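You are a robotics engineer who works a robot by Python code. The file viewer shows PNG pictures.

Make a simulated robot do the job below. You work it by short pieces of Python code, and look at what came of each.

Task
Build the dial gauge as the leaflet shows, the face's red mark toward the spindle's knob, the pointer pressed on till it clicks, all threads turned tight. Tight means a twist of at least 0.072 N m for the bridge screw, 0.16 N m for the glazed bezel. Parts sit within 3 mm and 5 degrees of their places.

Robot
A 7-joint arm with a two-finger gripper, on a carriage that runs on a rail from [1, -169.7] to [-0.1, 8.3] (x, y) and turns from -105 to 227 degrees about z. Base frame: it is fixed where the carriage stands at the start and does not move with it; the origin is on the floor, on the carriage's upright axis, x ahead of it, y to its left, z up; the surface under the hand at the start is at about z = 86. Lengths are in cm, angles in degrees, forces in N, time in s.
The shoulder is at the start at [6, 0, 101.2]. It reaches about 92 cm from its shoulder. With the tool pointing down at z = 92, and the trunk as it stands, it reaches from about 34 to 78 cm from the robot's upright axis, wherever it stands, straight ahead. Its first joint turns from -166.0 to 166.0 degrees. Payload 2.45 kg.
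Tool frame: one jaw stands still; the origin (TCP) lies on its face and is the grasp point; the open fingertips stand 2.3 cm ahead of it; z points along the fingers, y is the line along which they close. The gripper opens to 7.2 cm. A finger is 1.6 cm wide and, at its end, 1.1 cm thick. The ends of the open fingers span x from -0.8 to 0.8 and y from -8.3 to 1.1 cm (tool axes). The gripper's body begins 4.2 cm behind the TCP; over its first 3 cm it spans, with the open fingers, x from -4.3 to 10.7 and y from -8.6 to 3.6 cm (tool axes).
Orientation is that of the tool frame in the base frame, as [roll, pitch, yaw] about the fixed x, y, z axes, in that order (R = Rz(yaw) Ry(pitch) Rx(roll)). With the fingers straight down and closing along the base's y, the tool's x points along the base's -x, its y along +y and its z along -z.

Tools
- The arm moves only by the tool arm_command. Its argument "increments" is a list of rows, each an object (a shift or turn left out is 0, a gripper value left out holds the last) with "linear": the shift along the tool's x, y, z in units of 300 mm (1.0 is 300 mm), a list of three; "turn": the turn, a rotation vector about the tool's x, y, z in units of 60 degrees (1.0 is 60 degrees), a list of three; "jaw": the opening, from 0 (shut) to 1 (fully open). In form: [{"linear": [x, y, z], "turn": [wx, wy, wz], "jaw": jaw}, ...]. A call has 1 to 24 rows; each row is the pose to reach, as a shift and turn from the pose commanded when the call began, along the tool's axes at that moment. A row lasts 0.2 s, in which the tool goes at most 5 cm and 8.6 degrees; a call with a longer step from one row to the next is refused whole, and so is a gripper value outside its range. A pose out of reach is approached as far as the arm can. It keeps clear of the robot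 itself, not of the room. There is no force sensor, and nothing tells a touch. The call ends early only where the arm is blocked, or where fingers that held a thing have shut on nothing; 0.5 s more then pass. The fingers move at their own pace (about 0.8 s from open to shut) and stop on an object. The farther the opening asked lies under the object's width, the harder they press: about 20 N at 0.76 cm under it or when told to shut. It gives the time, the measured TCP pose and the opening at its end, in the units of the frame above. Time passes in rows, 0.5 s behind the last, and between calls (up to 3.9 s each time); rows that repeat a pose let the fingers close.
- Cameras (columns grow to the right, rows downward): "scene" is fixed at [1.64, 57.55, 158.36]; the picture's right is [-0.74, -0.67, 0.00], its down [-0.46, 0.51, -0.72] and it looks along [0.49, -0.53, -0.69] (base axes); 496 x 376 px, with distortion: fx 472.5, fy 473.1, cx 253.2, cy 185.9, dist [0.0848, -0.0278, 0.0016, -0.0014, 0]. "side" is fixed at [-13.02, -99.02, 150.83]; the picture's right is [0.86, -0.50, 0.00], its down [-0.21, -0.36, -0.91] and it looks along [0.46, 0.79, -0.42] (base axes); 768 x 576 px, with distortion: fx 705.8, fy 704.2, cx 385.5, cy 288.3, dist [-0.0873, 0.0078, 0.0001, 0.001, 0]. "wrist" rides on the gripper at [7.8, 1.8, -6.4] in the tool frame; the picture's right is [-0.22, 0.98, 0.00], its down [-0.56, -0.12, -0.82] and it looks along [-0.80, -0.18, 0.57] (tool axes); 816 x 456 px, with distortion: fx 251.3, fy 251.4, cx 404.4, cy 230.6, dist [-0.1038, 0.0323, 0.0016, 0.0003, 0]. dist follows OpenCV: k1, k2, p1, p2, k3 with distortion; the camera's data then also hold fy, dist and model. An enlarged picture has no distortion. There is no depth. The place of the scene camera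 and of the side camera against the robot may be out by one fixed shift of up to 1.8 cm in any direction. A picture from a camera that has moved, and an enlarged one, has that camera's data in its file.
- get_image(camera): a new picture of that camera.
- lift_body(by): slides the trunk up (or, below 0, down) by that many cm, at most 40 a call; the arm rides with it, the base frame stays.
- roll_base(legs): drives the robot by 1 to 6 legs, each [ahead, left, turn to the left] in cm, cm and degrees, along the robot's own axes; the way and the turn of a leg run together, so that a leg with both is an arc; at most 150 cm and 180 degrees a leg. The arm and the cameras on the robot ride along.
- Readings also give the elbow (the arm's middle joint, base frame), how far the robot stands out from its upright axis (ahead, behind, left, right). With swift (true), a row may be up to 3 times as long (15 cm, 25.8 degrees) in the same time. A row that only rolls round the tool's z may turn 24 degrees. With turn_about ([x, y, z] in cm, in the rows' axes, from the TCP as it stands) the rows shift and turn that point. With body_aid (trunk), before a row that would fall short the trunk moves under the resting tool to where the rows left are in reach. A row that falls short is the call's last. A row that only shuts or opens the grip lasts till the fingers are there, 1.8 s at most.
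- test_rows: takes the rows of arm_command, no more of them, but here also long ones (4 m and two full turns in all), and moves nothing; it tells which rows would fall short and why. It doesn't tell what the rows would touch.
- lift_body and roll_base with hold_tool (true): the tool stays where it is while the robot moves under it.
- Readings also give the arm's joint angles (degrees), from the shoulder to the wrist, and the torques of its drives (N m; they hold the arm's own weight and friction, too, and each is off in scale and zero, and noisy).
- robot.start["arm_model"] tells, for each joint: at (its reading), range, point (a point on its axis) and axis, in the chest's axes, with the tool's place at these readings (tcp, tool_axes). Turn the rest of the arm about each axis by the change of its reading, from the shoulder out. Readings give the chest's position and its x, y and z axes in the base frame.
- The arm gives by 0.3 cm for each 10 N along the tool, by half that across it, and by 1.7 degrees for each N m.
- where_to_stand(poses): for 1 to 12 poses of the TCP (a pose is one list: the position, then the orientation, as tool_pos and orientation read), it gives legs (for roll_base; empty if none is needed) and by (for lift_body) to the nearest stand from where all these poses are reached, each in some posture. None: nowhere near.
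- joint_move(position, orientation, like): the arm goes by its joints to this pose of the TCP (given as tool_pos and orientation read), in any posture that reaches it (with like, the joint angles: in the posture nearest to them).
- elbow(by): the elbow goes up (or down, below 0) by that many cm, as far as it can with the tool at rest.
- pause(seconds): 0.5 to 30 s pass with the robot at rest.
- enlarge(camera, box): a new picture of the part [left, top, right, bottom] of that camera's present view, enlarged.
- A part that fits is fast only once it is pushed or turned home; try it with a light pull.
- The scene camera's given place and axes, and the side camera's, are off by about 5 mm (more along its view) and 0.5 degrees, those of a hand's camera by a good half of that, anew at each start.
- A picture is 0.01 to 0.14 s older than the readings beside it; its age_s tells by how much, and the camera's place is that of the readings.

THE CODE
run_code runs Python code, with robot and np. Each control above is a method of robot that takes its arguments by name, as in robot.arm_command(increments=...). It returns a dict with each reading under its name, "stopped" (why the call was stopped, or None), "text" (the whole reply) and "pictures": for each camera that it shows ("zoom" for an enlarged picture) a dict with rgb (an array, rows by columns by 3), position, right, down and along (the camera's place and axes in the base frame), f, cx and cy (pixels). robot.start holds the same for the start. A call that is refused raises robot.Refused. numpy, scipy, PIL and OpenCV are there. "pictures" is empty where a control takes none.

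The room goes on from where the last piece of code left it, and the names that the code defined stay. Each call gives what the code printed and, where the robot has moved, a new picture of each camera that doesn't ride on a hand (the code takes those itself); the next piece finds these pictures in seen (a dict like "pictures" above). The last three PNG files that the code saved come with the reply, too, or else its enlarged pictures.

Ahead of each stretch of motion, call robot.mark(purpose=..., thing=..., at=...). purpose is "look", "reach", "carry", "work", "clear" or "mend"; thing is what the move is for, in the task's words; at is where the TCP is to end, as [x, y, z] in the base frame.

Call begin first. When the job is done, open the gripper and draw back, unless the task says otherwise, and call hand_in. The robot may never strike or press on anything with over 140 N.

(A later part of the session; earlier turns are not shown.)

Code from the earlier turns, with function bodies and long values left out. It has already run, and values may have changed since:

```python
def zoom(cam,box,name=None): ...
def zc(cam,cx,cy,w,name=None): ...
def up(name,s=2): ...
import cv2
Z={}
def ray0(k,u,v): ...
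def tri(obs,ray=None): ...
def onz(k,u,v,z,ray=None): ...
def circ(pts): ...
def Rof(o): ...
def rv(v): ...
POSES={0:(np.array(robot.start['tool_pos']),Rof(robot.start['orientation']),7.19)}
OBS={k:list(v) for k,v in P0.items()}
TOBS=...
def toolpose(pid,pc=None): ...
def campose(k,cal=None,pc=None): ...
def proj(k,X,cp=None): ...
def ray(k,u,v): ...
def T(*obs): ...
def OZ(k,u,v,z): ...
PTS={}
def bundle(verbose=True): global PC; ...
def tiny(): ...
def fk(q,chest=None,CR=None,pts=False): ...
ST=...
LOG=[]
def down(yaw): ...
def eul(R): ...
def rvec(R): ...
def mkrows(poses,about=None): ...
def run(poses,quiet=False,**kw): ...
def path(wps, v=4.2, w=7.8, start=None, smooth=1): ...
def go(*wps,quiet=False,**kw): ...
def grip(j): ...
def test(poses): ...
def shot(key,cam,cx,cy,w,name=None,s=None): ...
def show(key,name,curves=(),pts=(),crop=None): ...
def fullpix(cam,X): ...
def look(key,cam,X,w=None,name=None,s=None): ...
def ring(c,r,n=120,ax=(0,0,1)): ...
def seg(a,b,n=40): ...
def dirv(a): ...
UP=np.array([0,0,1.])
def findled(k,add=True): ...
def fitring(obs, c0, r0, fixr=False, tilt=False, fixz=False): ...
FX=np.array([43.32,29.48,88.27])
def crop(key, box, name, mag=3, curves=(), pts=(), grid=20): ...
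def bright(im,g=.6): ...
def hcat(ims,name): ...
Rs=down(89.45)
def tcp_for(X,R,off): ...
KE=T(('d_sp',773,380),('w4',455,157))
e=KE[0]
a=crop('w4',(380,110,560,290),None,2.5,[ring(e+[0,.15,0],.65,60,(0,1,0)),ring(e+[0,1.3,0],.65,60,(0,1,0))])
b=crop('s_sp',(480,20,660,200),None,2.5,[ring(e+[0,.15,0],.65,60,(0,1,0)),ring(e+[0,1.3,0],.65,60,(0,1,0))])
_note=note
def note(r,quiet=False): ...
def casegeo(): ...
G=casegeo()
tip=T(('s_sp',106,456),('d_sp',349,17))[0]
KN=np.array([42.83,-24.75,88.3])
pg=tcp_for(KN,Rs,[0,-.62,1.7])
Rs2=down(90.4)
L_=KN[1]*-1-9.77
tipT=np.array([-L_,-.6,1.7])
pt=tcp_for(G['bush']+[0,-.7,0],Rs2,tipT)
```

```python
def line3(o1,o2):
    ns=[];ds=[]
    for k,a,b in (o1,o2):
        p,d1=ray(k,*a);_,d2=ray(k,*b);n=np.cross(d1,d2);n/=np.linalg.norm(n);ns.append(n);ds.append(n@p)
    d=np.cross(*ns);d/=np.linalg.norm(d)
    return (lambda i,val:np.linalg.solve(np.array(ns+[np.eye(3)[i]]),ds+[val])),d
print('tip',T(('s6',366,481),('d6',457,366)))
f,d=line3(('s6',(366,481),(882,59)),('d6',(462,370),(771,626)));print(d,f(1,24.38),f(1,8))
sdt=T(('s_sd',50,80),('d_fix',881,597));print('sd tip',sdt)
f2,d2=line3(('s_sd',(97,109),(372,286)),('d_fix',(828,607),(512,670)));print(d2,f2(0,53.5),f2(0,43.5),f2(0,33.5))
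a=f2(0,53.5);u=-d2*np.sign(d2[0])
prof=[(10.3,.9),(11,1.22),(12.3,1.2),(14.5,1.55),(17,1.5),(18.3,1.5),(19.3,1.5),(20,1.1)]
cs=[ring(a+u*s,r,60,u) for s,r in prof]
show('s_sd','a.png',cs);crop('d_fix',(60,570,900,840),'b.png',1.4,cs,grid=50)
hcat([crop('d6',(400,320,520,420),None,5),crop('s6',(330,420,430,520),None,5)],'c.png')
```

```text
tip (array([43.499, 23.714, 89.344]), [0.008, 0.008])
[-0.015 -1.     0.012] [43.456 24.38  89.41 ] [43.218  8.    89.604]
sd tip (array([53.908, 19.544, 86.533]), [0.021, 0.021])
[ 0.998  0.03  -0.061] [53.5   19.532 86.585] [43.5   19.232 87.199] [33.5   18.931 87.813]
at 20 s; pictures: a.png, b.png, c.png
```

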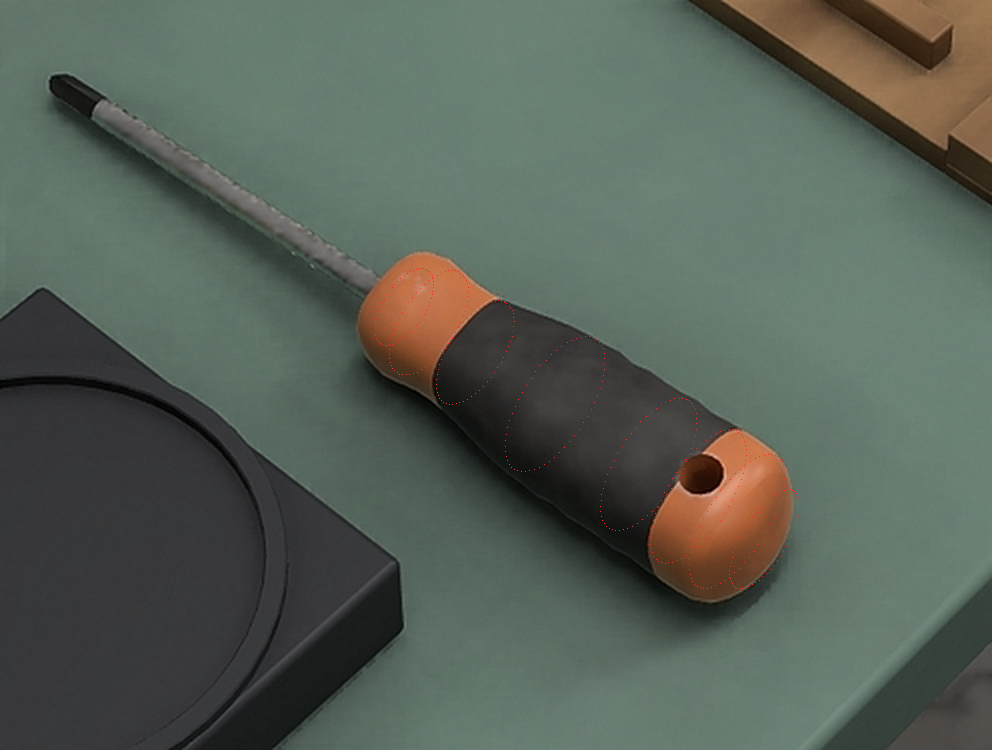

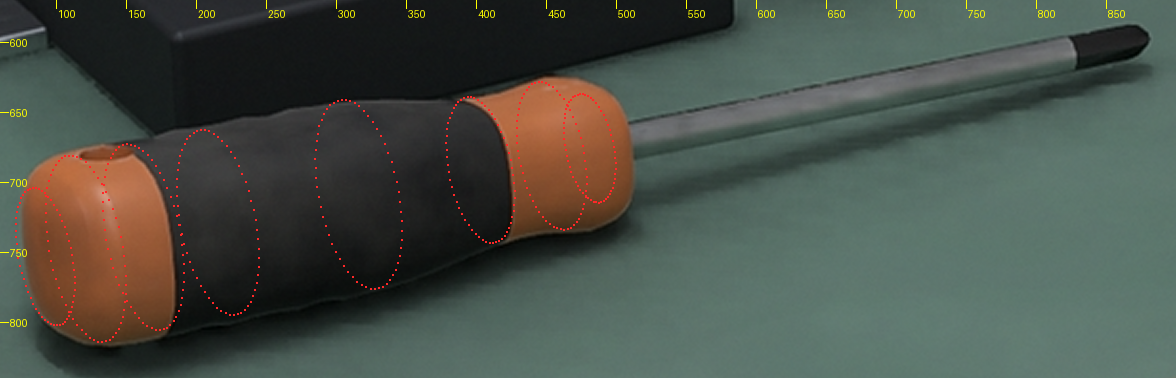

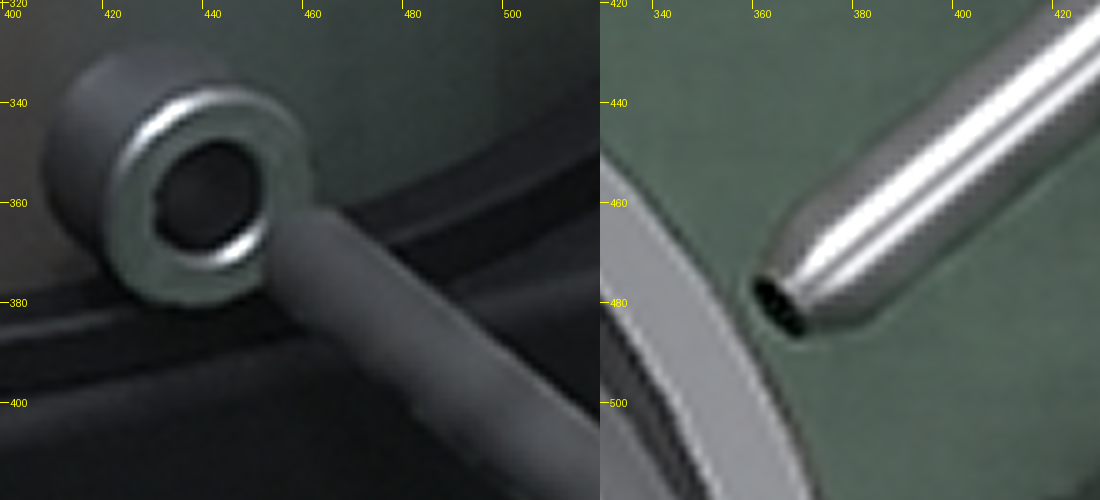

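```python
tp_=T(('s6',365.5,481),('d6',458,367));print(tp_)
ke=T(('d6',771,626),('w6',455,132));print(ke)
kf=OZ('s6',882,59,89.33);print(kf, OZ('d6',771,626,89.33))
print(T(('w6',150,473),('s6',163,168),('d6',935,446)))
findled('d6',add=False)
tiny()
```

```text
(array([43.521, 23.707, 89.317]), [0.007, 0.007])
(array([43.365,  7.909, 89.453]), [0.02, 0.02])
[43.395  9.593 89.33 ] [43.469  8.148 89.33 ]
(array([53.912, 19.535, 86.472]), [0.023, 0.003, 0.026])
led d6 [858.593 318.69 ] pred [857.652 322.794]
at 20 s; pictures: t.png
```

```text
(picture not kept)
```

```python
tipw=np.array([43.51,23.71,89.33]);tipT=ST['R'].T@(tipw-ST['p'])
Rn=rv([0,0,.85])@ST['R'];ub=dirv(90.6);B=np.array([43.41,24.38,89.31])
def sp(s): return tcp_for(B+ub*s,Rn,tipT)
robot.mark(purpose='work',thing='spindle',at=sp(14.2).tolist())
go((sp(-.35),Rn,None,.3),(sp(.4),Rn,None,.3),(sp(2.5),Rn,None,.8))
look('s7','scene',G['bush']+[0,2,0],100,'a.png');look('d7','side',G['bush']+[0,-7,1],128);crop('d7',(250,200,900,700),'b.png',1.3,grid=50)
```

```text
[11] t=22.0 pos [43.07 11.94 91.03] err [0.05 0.08 0.05] rot err [ 0.  -0.2  0. ] w 1.07 stop None
    q [ 12.1  30.1  37.6 127.9 -44.7  37.4 -48.6] tau [ -0.79 -13.98   4.22  -4.35  -0.14   0.11  -0.1 ] chest z 101.2
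at 22 s; pictures: scene, side, a.png, b.png
```

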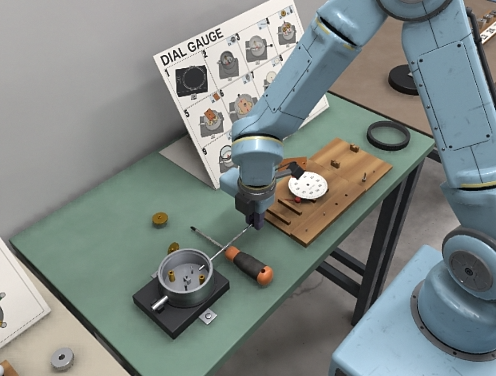

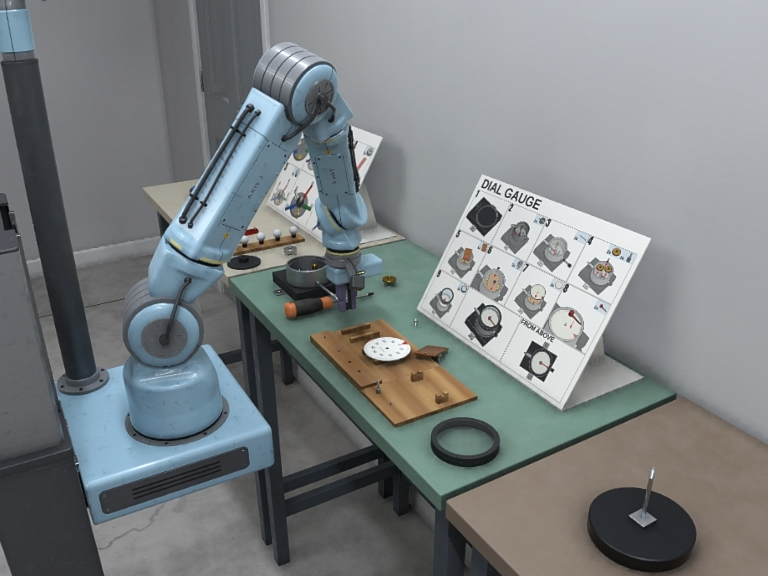

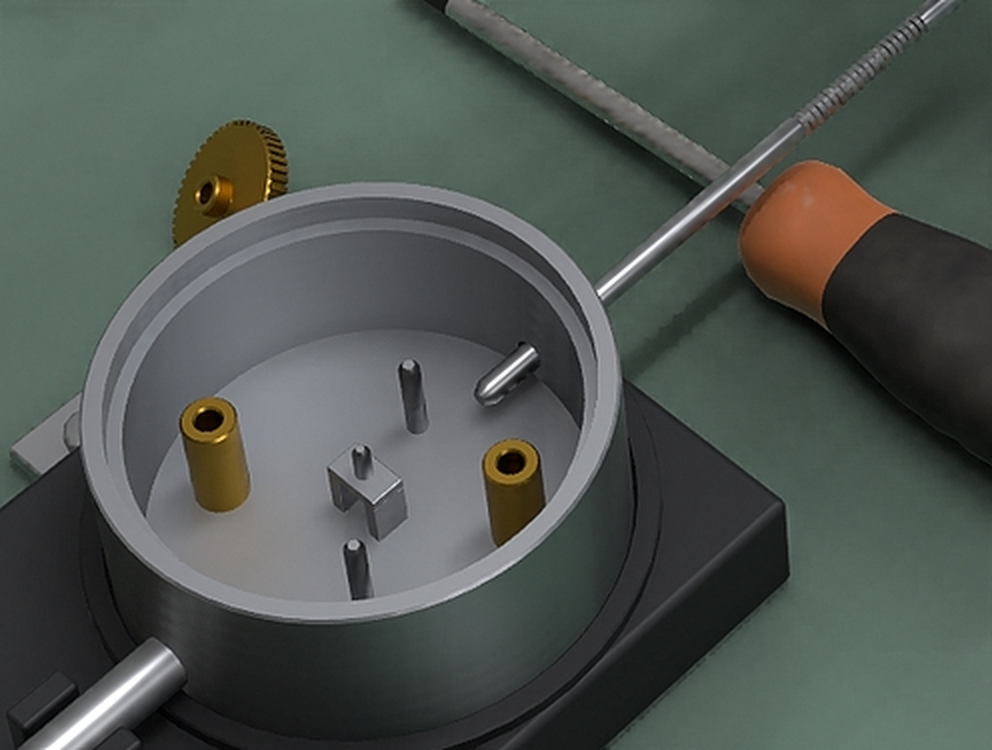

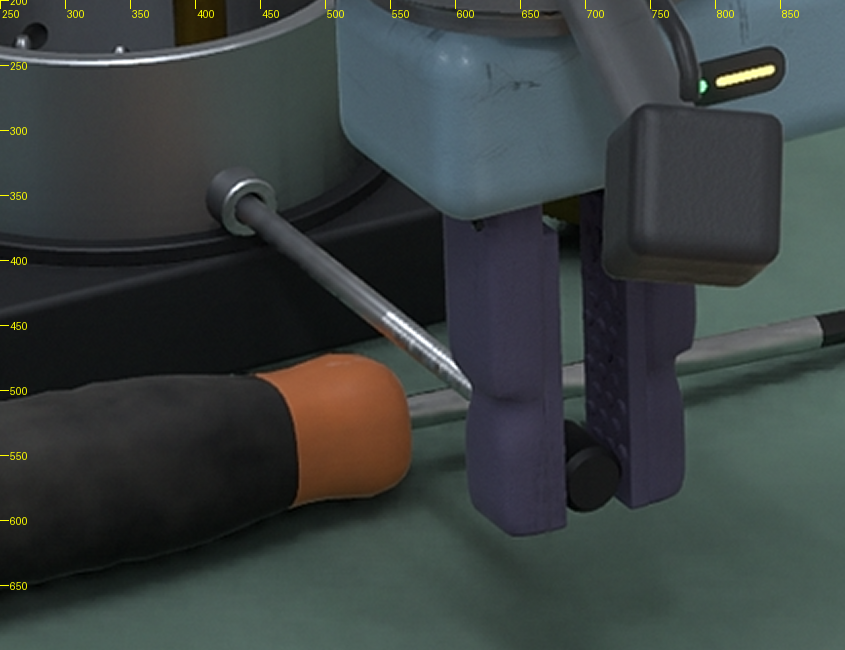

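```python
go((sp(8.6),None,None,1.6),(sp(10),None,None,.6))
e=LOG[-1]['pm']-ST['p']
if abs(e[1])<.15:
    go((sp(13.7),None,None,1.6),(sp(14.35),None,None,.4))
look('s8','scene',G['bush']+[0,6,0],120,'a.png');look('d8','side',G['bush']+[0,0,1],128);crop('d8',(200,150,850,750),'b.png',1.3,grid=50);shot('w8','wrist',400,220,240,'c.png')
```

```text
[12] t=23.9 pos [42.89 19.39 90.97] err [-0.05  0.03 -0.01] rot err [ 0.  -0.2  0. ] w 1.07 stop None
    q [  0.9  32.6  36.9 122.6 -44.9  40.8 -41.1] tau [ -0.4  -14.21   4.95  -4.89  -0.08   0.14  -0.19] chest z 101.2
[13] t=25.2 pos [42.74 23.41 90.9 ] err [-0.16 -0.3  -0.08] rot err [-0.2 -0.  -0.2] w 1.07 stop None
    q [ -5.   34.6  36.4 118.5 -45.1  43.7 -38. ] tau [ -3.81 -15.68   7.34  -6.58   0.17  -0.78  -0.17] chest z 101.32
at 25 s; pictures: scene, side, a.png, b.png, c.png
```

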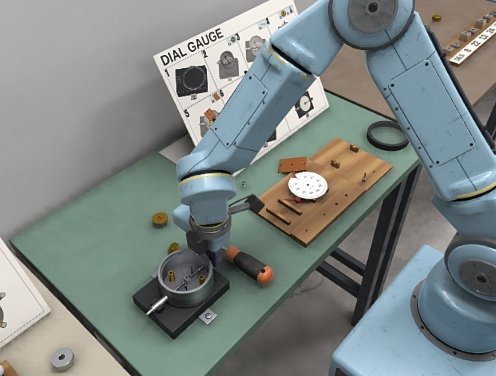

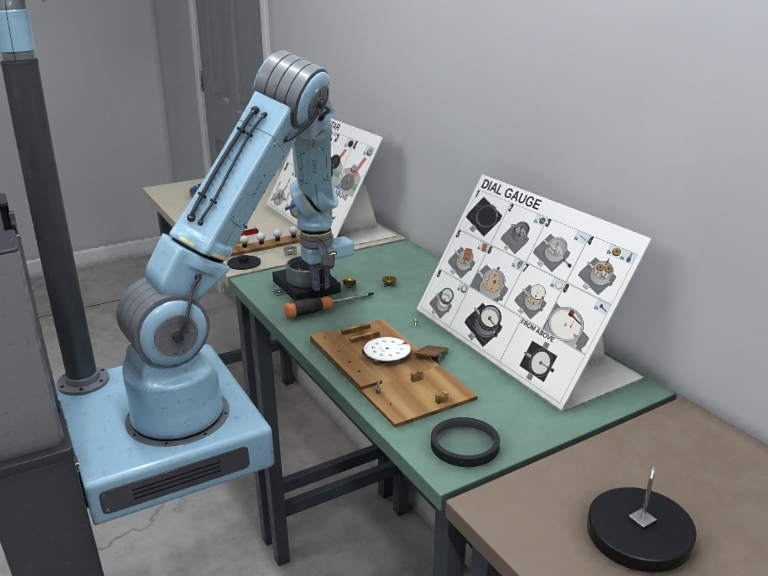

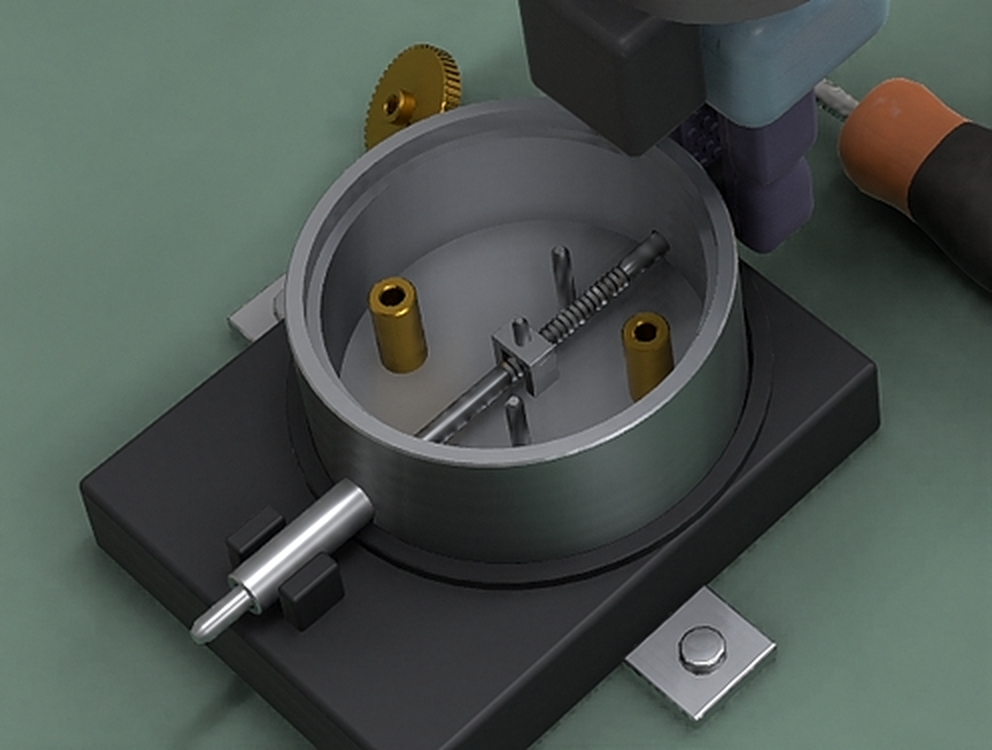

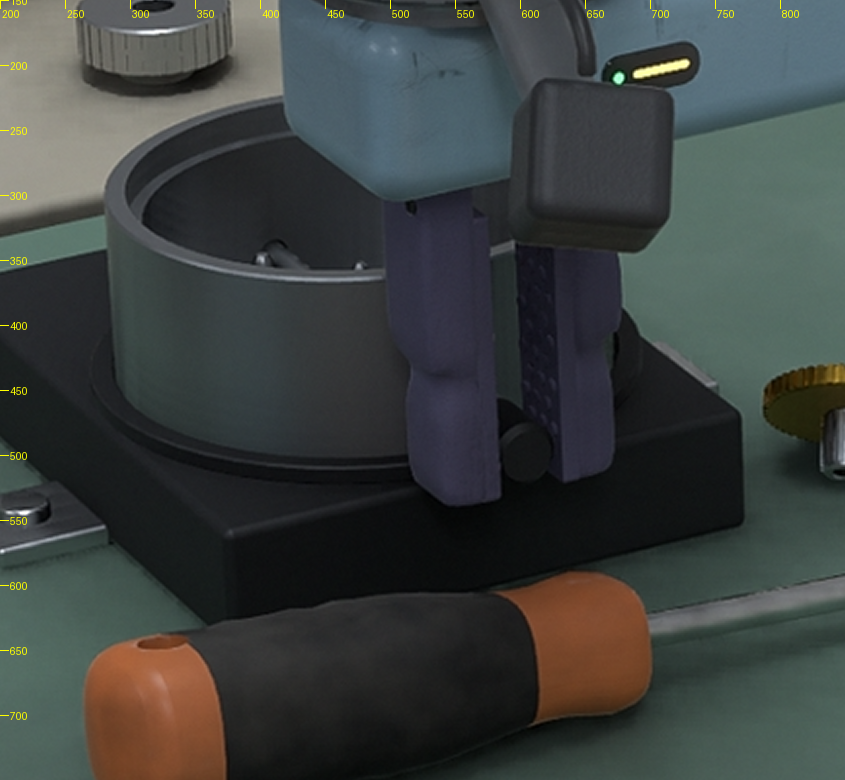

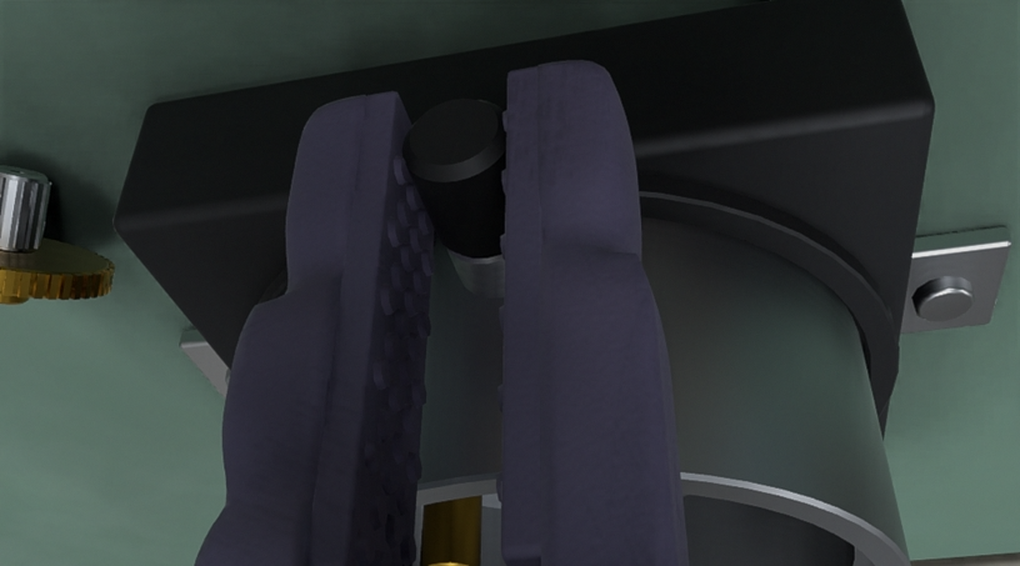

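```python
print('tip',OZ('s8',196,637,89.3),'posts',OZ('s8',393,296,90.79),OZ('s8',645,331,90.79),'pinC',T(('s8',520,321),('d8',477,356)))
print('knob',T(('d8',605,498),('w8',457,133)))
look('w8b','wrist',G['bush'],136);a=bright(crop('w8b',(350,100,700,450),None,1.6,grid=50),.5)
look('w8g','wrist',PTS['gear2'],136);b=crop('w8g',(200,0,800,500),None,1.1,grid=50);hcat([a,b],'a.png')
hcat([crop('s_gear',(320,480,520,710),None,3),crop('d_fix',(590,440,740,580),None,4)],'b.png')
hcat([crop('s_gear',(150,110,360,310),None,3),crop('d_fix',(945,420,1095,550),None,4)],'c.png')
print(PTS['gear1'],PTS['gear2'])
```

```text
tip [43.213 38.447 89.3  ] posts [45.598 31.081 90.79 ] [41.086 28.189 90.79 ] pinC (array([43.355, 29.608, 90.449]), [0.026, 0.026])
knob (array([43.218, 22.519, 89.516]), [0.053, 0.053])
[59.47  22.533 88.014] [51.645 26.389 87.664]
at 25 s; pictures: a.png, b.png, c.png
```

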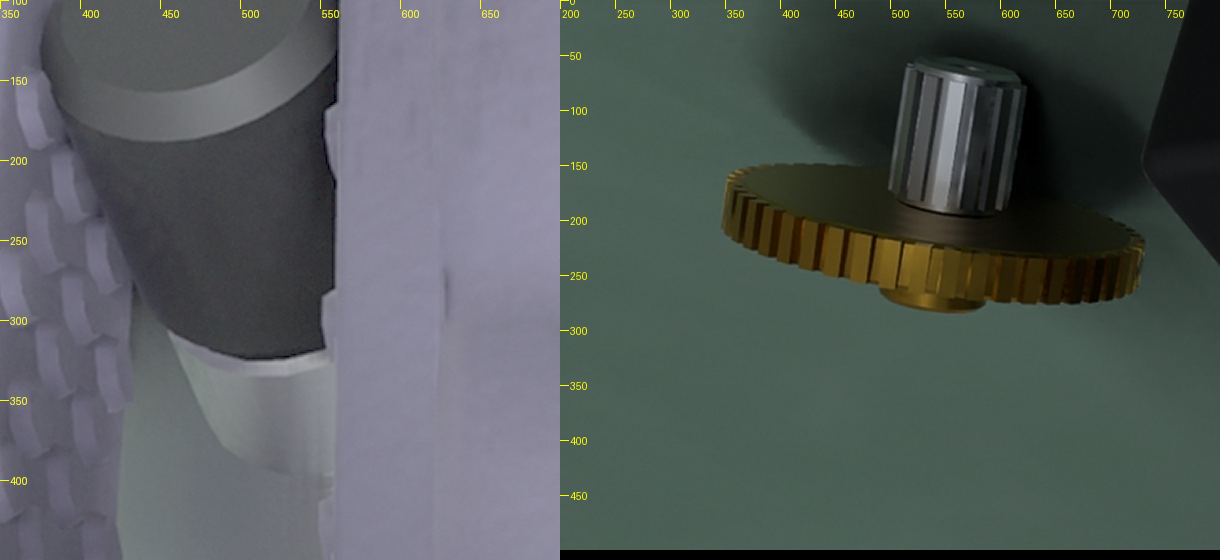

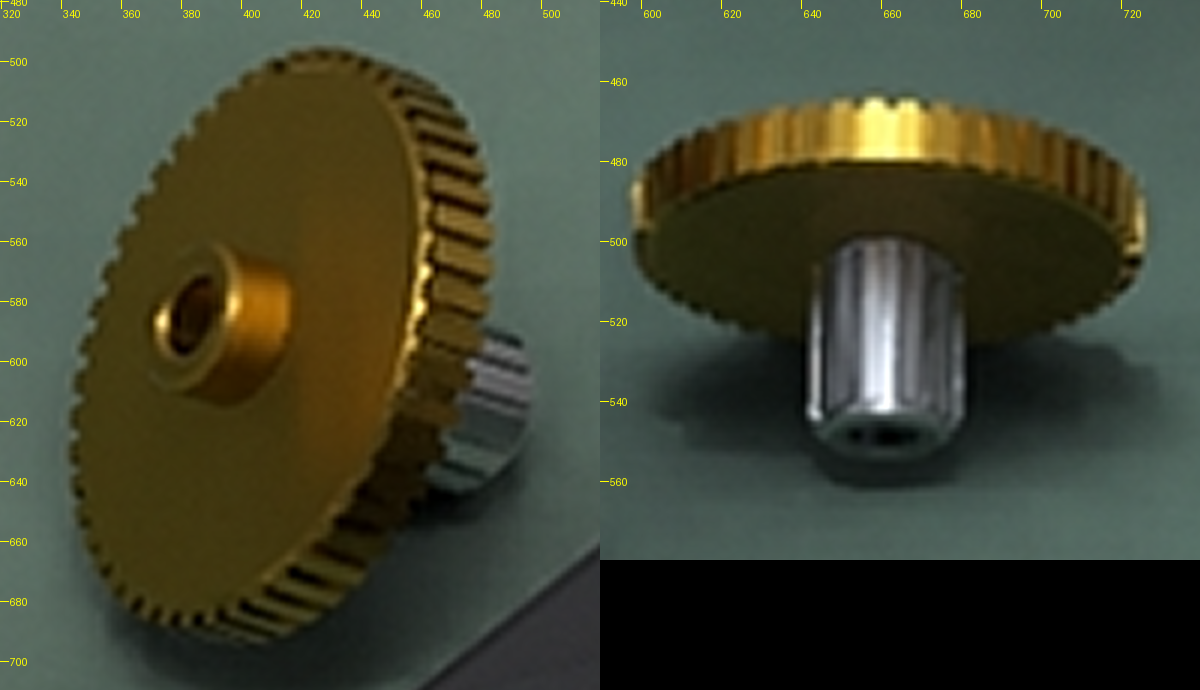

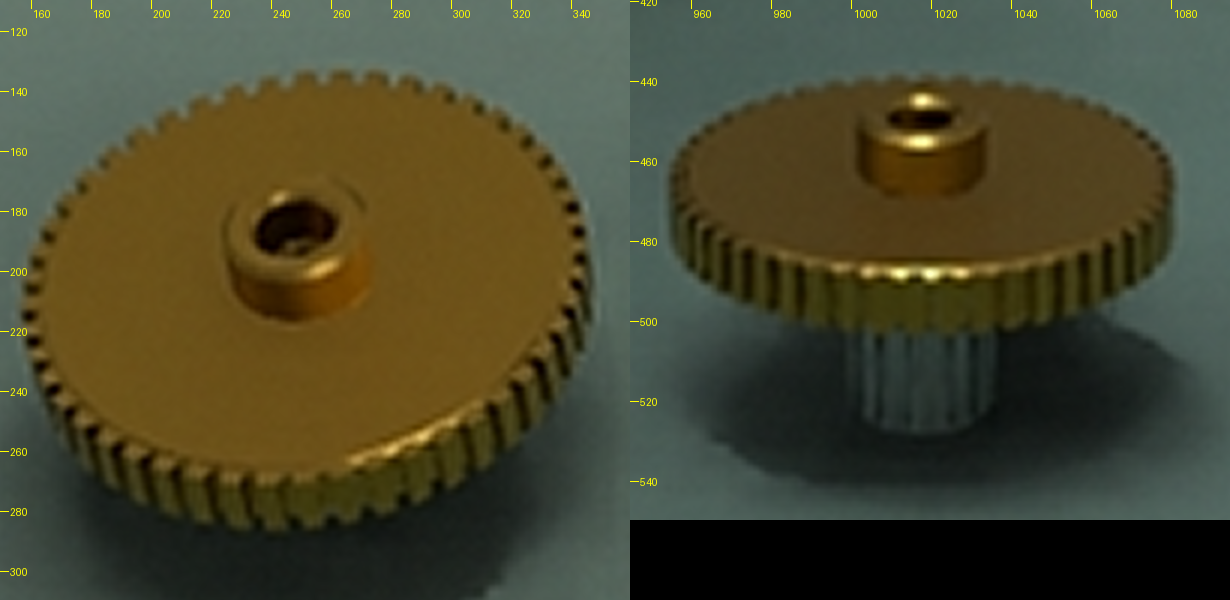

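```python
findled('d8')
OBS['gear2b']=[('d_fix',661,548.5),('w8g',572,62)]
OBS['gear1']=[('s_gear',247.5,185),('d_fix',1017,448.7),('w0_b',895,435)]
p=ST['p'].copy();R=ST['R']
robot.mark(purpose='clear',thing='spindle',at=(p+[0,-.6,5]).tolist())
p1=p+[0,-.25,0]
run([(p1,R,1.9),(p1,R,1.9)]+path([(p1+[-.25,-.2,1],None,1.9,1.2),(p1+[0,-.6,4.5],None,1.9,3)],start=(p1,R,1.9)),quiet=True)
Rg=down(100);g1=PTS['gear1']
robot.mark(purpose='reach',thing='upright gear',at=tcp_for(g1,Rg,[0,-.42,1.98]).tolist())
pg=tcp_for(g1,Rg,[0,-.8,2.3])
go((pg+[-2,0,4],Rg,1.9),(pg+UP*.8,None,None,2))
look('s9','scene',g1+UP*3,82,'a.png');look('d9','side',g1+[-7,0,4],128,'b.png');shot('w9','wrist',390,165,136,'c.png')
```

```text
led d8 [675.599 209.734] pred [670.856 214.197]
[15] t=28.7 pos [58.69 22.4  91.09] err [ 0.01  0.01 -0.02] rot err [ 0.1  0.1 -0.2] w 1.88 stop None
    q [ -1.1  48.7  36.3  88.5 -50.3  63.3 -68.9] tau [ -1.34 -20.91   6.02  -5.96  -0.17   0.    -0.11] chest z 101.11
at 29 s; pictures: scene, side, a.png, b.png, c.png
```

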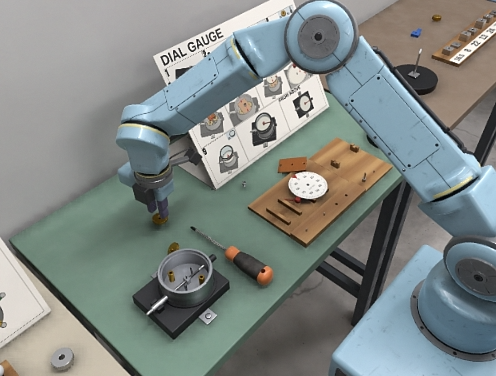

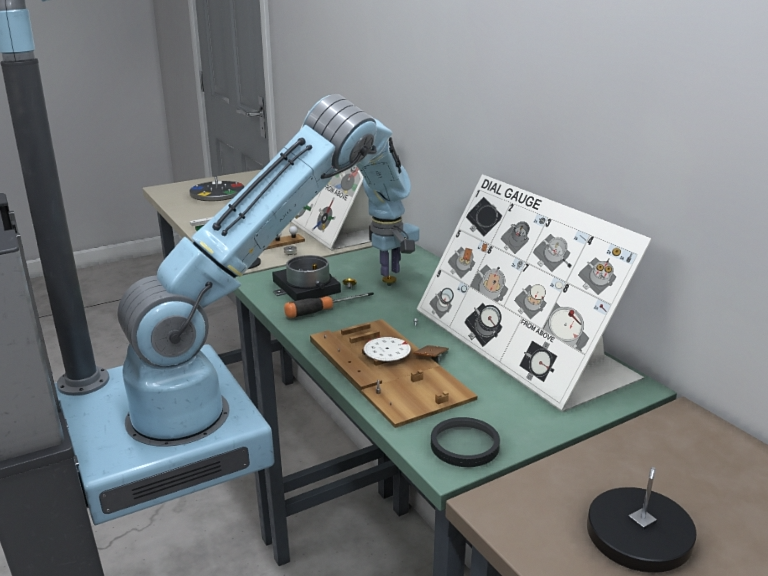

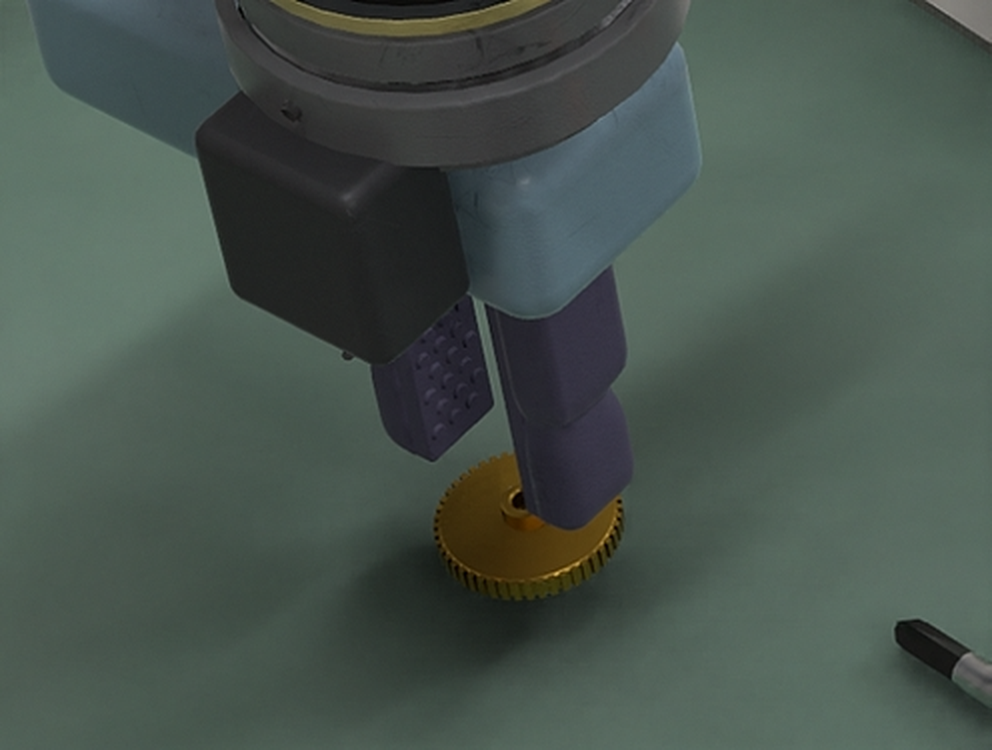

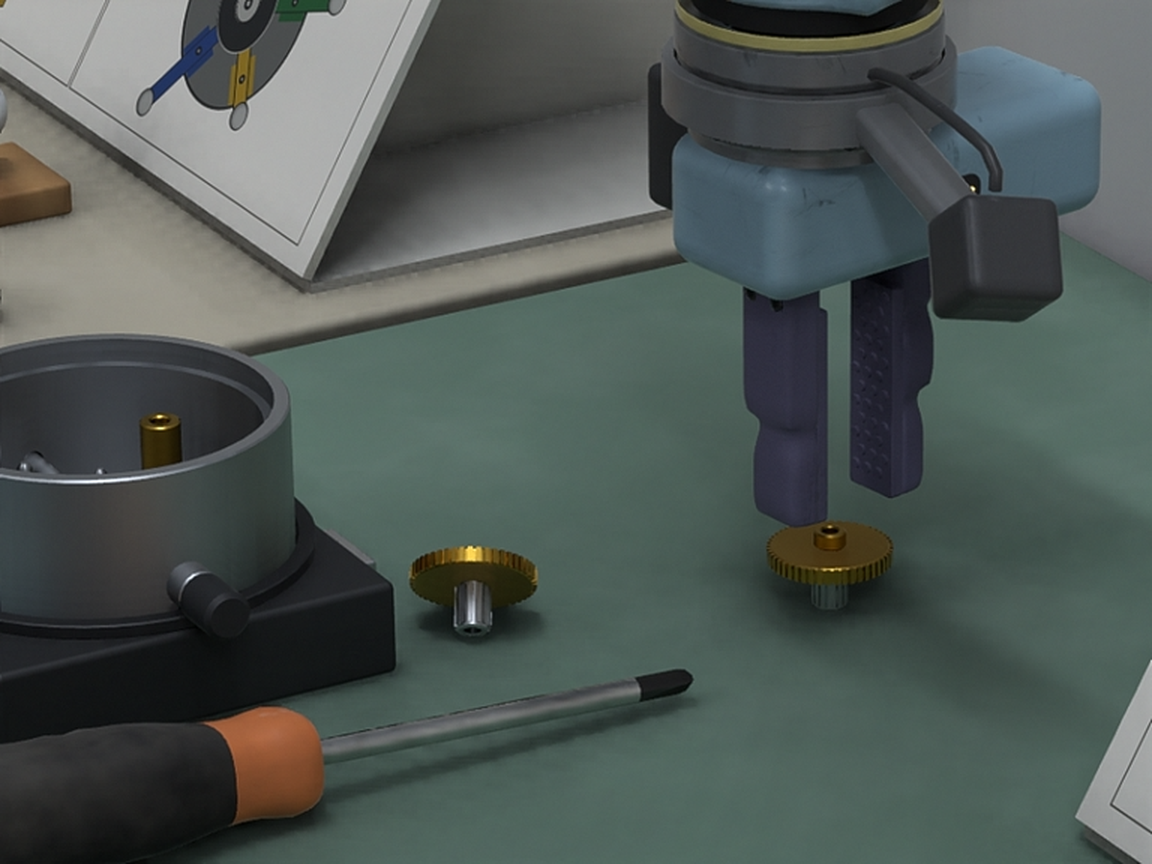

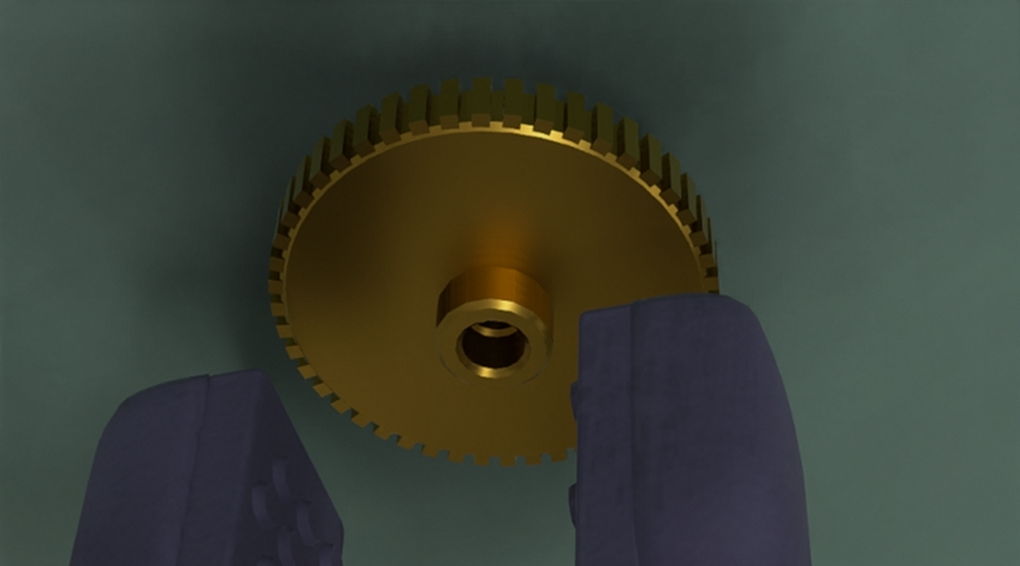

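```python
OBS['gear1']+=[('w9',494,342)]
TOBS['f+']+=[('w9',580,313),('d9',826.5,519)]
OBS['gear1']+=[('d9',829,529.5)]
bundle()
def intool(X,pid=None):
    p,R=toolpose(ST['pid'] if pid is None else pid);return R.T@(np.array(X)-p)
print(PTS['gear1'],intool(PTS['gear1']))
ax=PTS['gear2']-PTS['gear2b'];print(PTS['gear2'],PTS['gear2b'],np.linalg.norm(ax),np.degrees(np.arccos(ax[2]/np.linalg.norm(ax))),np.degrees(np.arctan2(ax[1],ax[0])))
print('m corners',intool(T(('s9',433,461),('d9',850,479))[0]),intool(T(('s9',494,405),('d9',889,497))[0]))
tiny()
```

```text
res tray1 d_face [-1.995 -0.772]
  res pin d_sp [ 2.098 -0.076]
  res postA s1 [-0.78   1.989]
  res postB s1 [-1.324  1.582]
  res f+ d_grip [-1.908  1.688]
  res f+ d4 [-1.695 -1.184]
cost 46.3 n 117
scene [ 0.728 -0.005 -0.608  0.031 -0.094 -0.074]
side [ 0.465  0.    -0.645  0.035  0.034 -0.2  ]
wrist [ 0.119  0.077  0.227 -0.154 -0.077 -0.264]
 pose 0 [ 0.018  0.05  -0.01   0.017  0.031 -0.009]
 pose 1 [-0.022 -0.012 -0.003  0.003  0.014  0.022]
 pose 4 [-0.064  0.019 -0.014 -0.005 -0.02  -0.01 ]
 pose 7 [-0.01  -0.052 -0.012  0.043  0.043 -0.007]
 pose 13 [ 0.056 -0.001  0.055 -0.001 -0.024 -0.004]
 pose 15 [ 0.017 -0.005 -0.007  0.002 -0.003  0.002]
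{'led': [2.29, -1.82, -5.85], 'f+': [0.77, 0.06, 2.3], 'f-': [-0.77, 0.12, 2.31], 'm+': [0.79, -7.26, 2.29], 'm-': [-0.72, -7.26, 2.29]}
[59.417 22.547 87.992] [-0.023 -0.73   3.09 ]
[51.599 26.376 87.642] [50.879 25.097 86.266] 2.0116742430918313 46.858113578627496 60.632086619112485
m corners [-0.678 -1.97   2.287] [ 0.814 -1.943  2.264]
at 29 s; pictures: t.png
```

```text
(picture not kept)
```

```python
look('s9c','scene',FX+UP*2.5,82);look('d9c','side',FX+UP*3,128)
R=ST['R'];d=R@(intool(PTS['gear1'])-[0.02,-.42,1.99]);pg=ST['p']+d
go((pg+R@[0,.15,-.4],None,None,.6),(pg,None,None,.3))
grip(0)
shot('w10','wrist',390,165,136,'c.png')
G=casegeo();
pin2=G['pin2']+[0,.04,0];Rq=down(113)
hubT=np.array([.02,-.34,1.99])
pt=tcp_for(pin2+UP*(2.0+.5),Rq,hubT)
robot.mark(purpose='carry',thing='upright gear',at=(pt-UP*2.4).tolist())
if ST['r']['gripper_width']>.5:
    go((pg+UP*3,None,None,2),(pg+UP*7.5+[-4,1.5,0],None,None),(pt+UP*2.6,Rq,None),(pt,None,None,1.5))
    look('s11','scene',pin2+UP*1,82,'a.png');look('d11','side',pin2+UP*3,128);crop('d11',(300,200,850,650),'b.png',1.6,grid=50);shot('w11','wrist',400,140,200,'c.png')
```

```text
[16] t=29.8 pos [59.08 22.49 90.  ] err [ 0.1  -0.   -0.01] rot err [ 0.1  0.1 -0.2] w 1.88 stop None
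    q [ -1.4  49.8  35.8  88.2 -50.6  62.4 -68.3] tau [ -0.7  -21.5    6.31  -6.    -0.13   0.01  -0.17] chest z 101.11
[17] t=30.6 pos [59.09 22.49 89.99] err [ 0.11 -0.   -0.02] rot err [-0.   0.1  0.3] w 0.78 stop None
    q [ -1.4  49.8  35.8  88.2 -50.7  62.4 -68.8] tau [ -0.89 -21.74   6.19  -6.05  -0.12   0.13  -0.1 ] chest z 101.11
ring [43.28  29.566 92.138  4.588 -0.    -0.   ] rms 0.008
postB [45.55  31.012 90.767]
postA [41.022 28.116 90.767]
pinC [43.285 29.552 90.485]
pin1 [41.939 30.946 90.412]
pin2 [44.047 27.758 90.412]
rim [43.28  29.566 92.138]
hin [43.331 25.635 89.282]
hfar [43.26  33.523 89.282]
bush [43.373 24.361 89.282]
[18] t=32.9 pos [43.79 27.94 94.84] err [ 0.06  0.26 -0.06] rot err [-0.1 -0.  -0. ] w 0.78 stop None
    q [ -4.7  35.5  43.9 110.6 -47.9  55.3 -60.8] tau [ -0.36 -16.38   5.73  -5.55  -0.12   0.06  -0.12] chest z 101.12
at 33 s; pictures: scene, side, a.png, b.png, c.png
```

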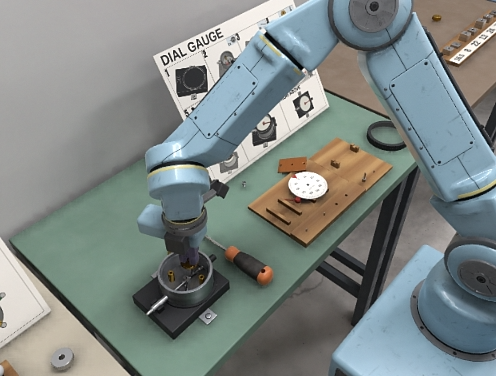

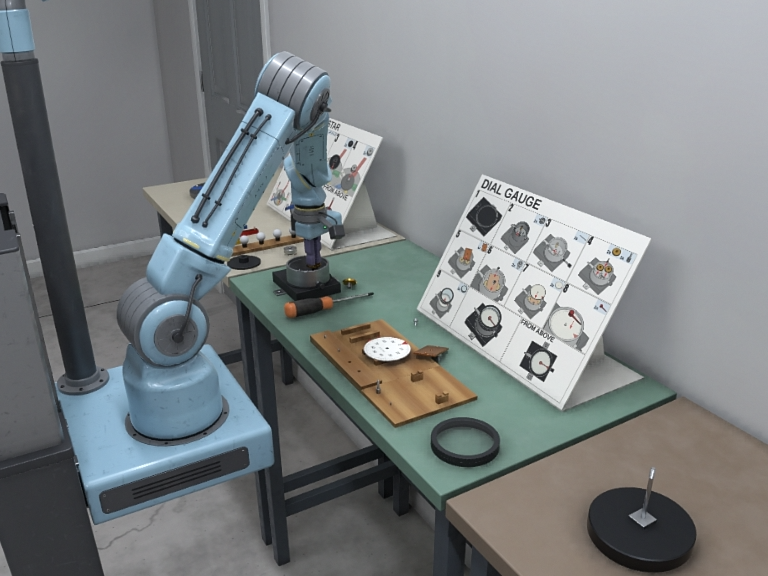

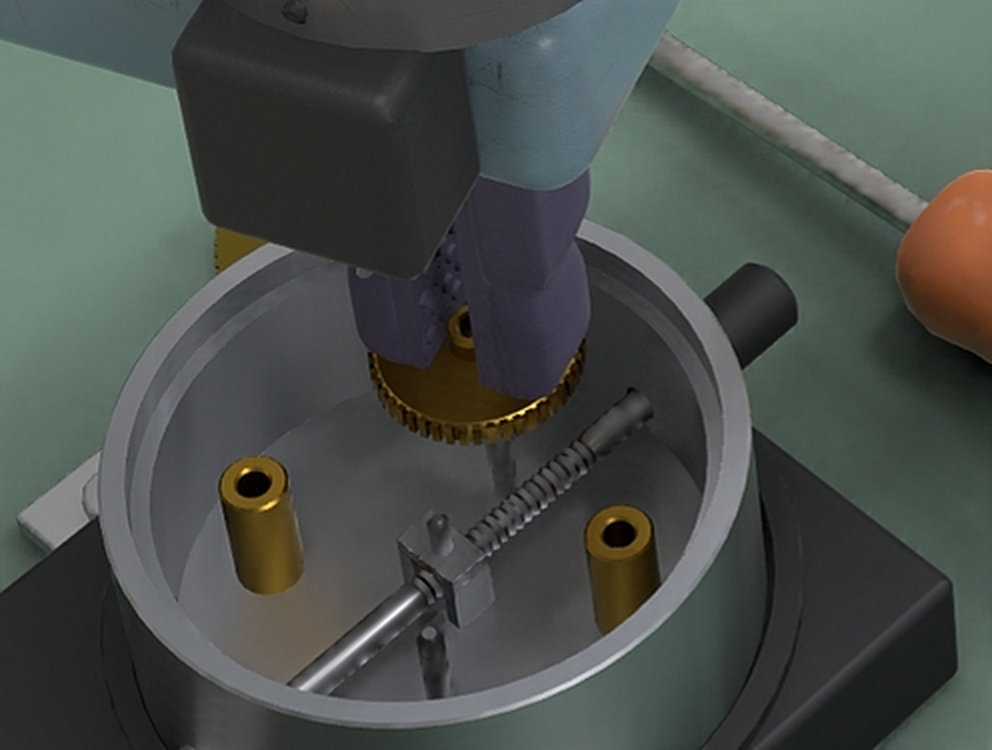

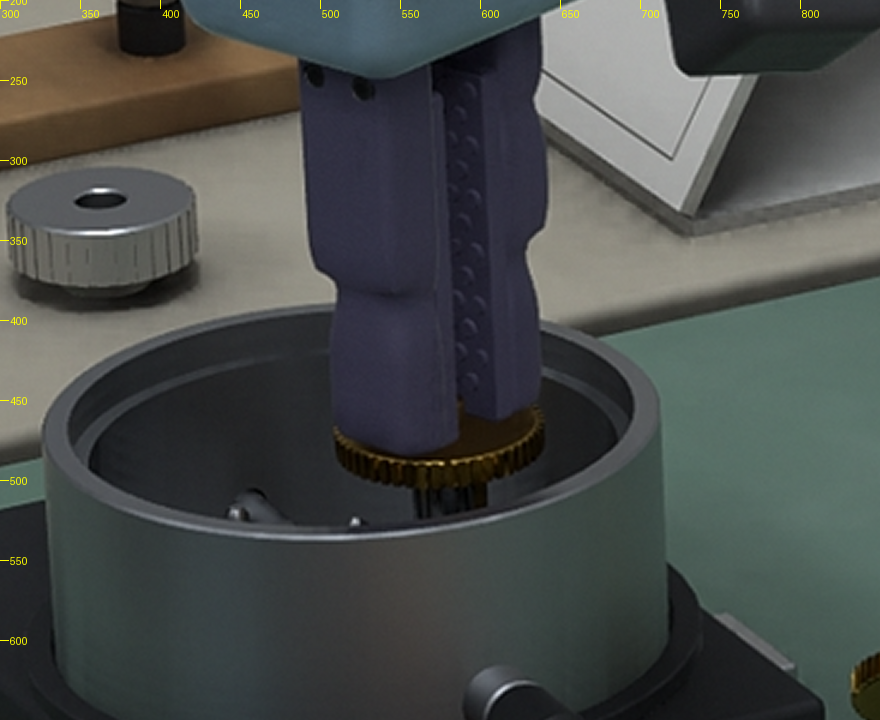

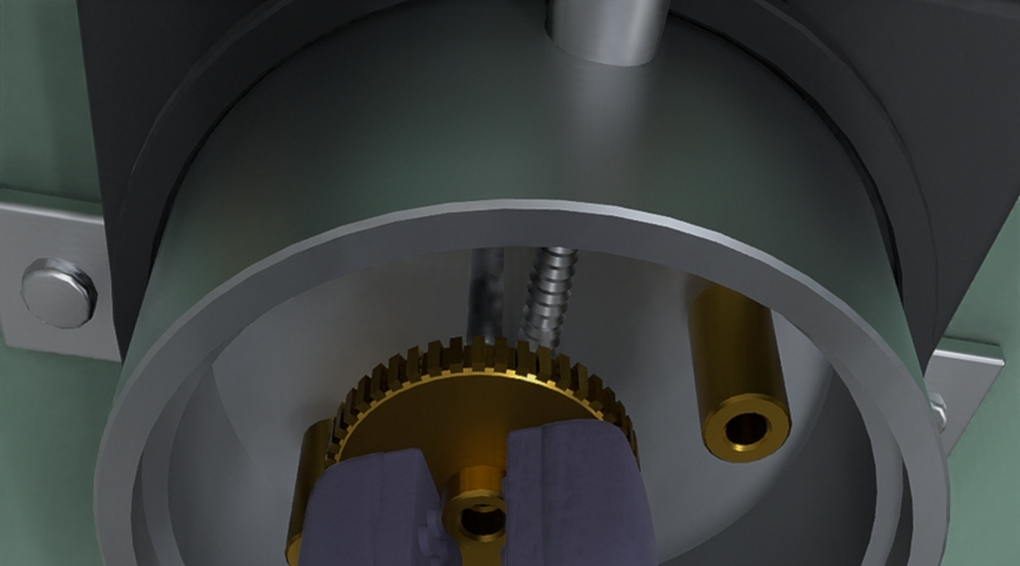

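```python
def around(key,X,r,mag,curves=(),pts=(),g=None,grid=20):
    u,v=np.round(proj(key,X)).astype(int);im=crop(key,(u-r,v-r,u+r,v+r),None,mag,curves,pts,grid)
    return bright(im,g) if g else im
def shift(k1,k2,X,r=14):
    # image shift (display px) of the patch round X from k1 to k2, same fixed camera
    def patch(k):
        z=Z[k];u,v=(proj(k,X)+.5)/z['s']-.5;sc=z['f']/Z[k1]['f']/4
        M=np.array([[sc,0,u-sc*4*(r+6)],[0,sc,v-sc*4*(r+6)]])
        return cv2.warpAffine(z['rgb'],M,(8*(r+6),8*(r+6)),flags=cv2.INTER_CUBIC|cv2.WARP_INVERSE_MAP)
    a,b=patch(k1),patch(k2);m=cv2.matchTemplate(b,a[24:-24,24:-24],cv2.TM_CCOEFF_NORMED);_,mx,_,l=cv2.minMaxLoc(m)
    return (np.array(l)-24)/4*Z[k1]['s'],mx
for n in ('postA','postB','pin1','pin2','pinC'):
    d,mx=shift('s5','s9c',G[n]);X=OZ('s5',*(proj('s5',G[n])+d),G[n][2]);print(n,d,round(mx,2),X-G[n]);G[n]=X
G['rim']=G['rim']+[0,.045,0]
shot('w11b','wrist',390,165,136)
print('postA via wrist',OZ('w11',745,428,G['postA'][2])-G['postA'])
fitring({'w11':[(93,500),(520,199),(949,500),(258,260),(800,280)]},G['rim'],4.585,fixr=True)
hub=T(('w11',481,516),('s11',470,328));print(hub,intool(hub[0]))
pc,Rc=toolpose(ST['pid'])
def gearcurves(h,ax=UP): return [ring(h,.4,30,ax),ring(h-ax*.38,1.56,60,ax),ring(h-ax*.78,1.56,60,ax)]
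h=pc+Rc@[.02,-.39,1.99]
hcat([around('w11b',h,250,1,gearcurves(h),grid=50),around('s11',h-UP*.5,125,2,gearcurves(h)),around('d11',h-UP*.5,83,3,gearcurves(h),g=.6)],'a.png');print(h,G['pin2'])
crop('w11',(400,220,600,400),'b.png',3,[seg(G['pin2'],G['pin2']-UP*1.8)])
```

```text
postA [-2.5  0. ] 0.98 [0.024 0.022 0.   ]
postB [-3.5  1.5] 0.97 [0.015 0.049 0.   ]
pin1 [-2.   1.5] 0.7 [-0.     0.034  0.   ]
pin2 [-3.  0.] 0.97 [0.03  0.028 0.   ]
pinC [-3.   0.5] 0.96 [0.023 0.033 0.   ]
postA via wrist [0.177 0.052 0.   ]
ring [43.463 29.724 92.113  4.585  0.     0.   ] rms 0.014
(array([44.1  , 28.037, 92.77 ]), [0.062, 0.062]) [ 0.028 -0.324  2.07 ]
[44.158 28.071 92.85 ] [44.077 27.785 90.412]
at 33 s; pictures: a.png, b.png
```

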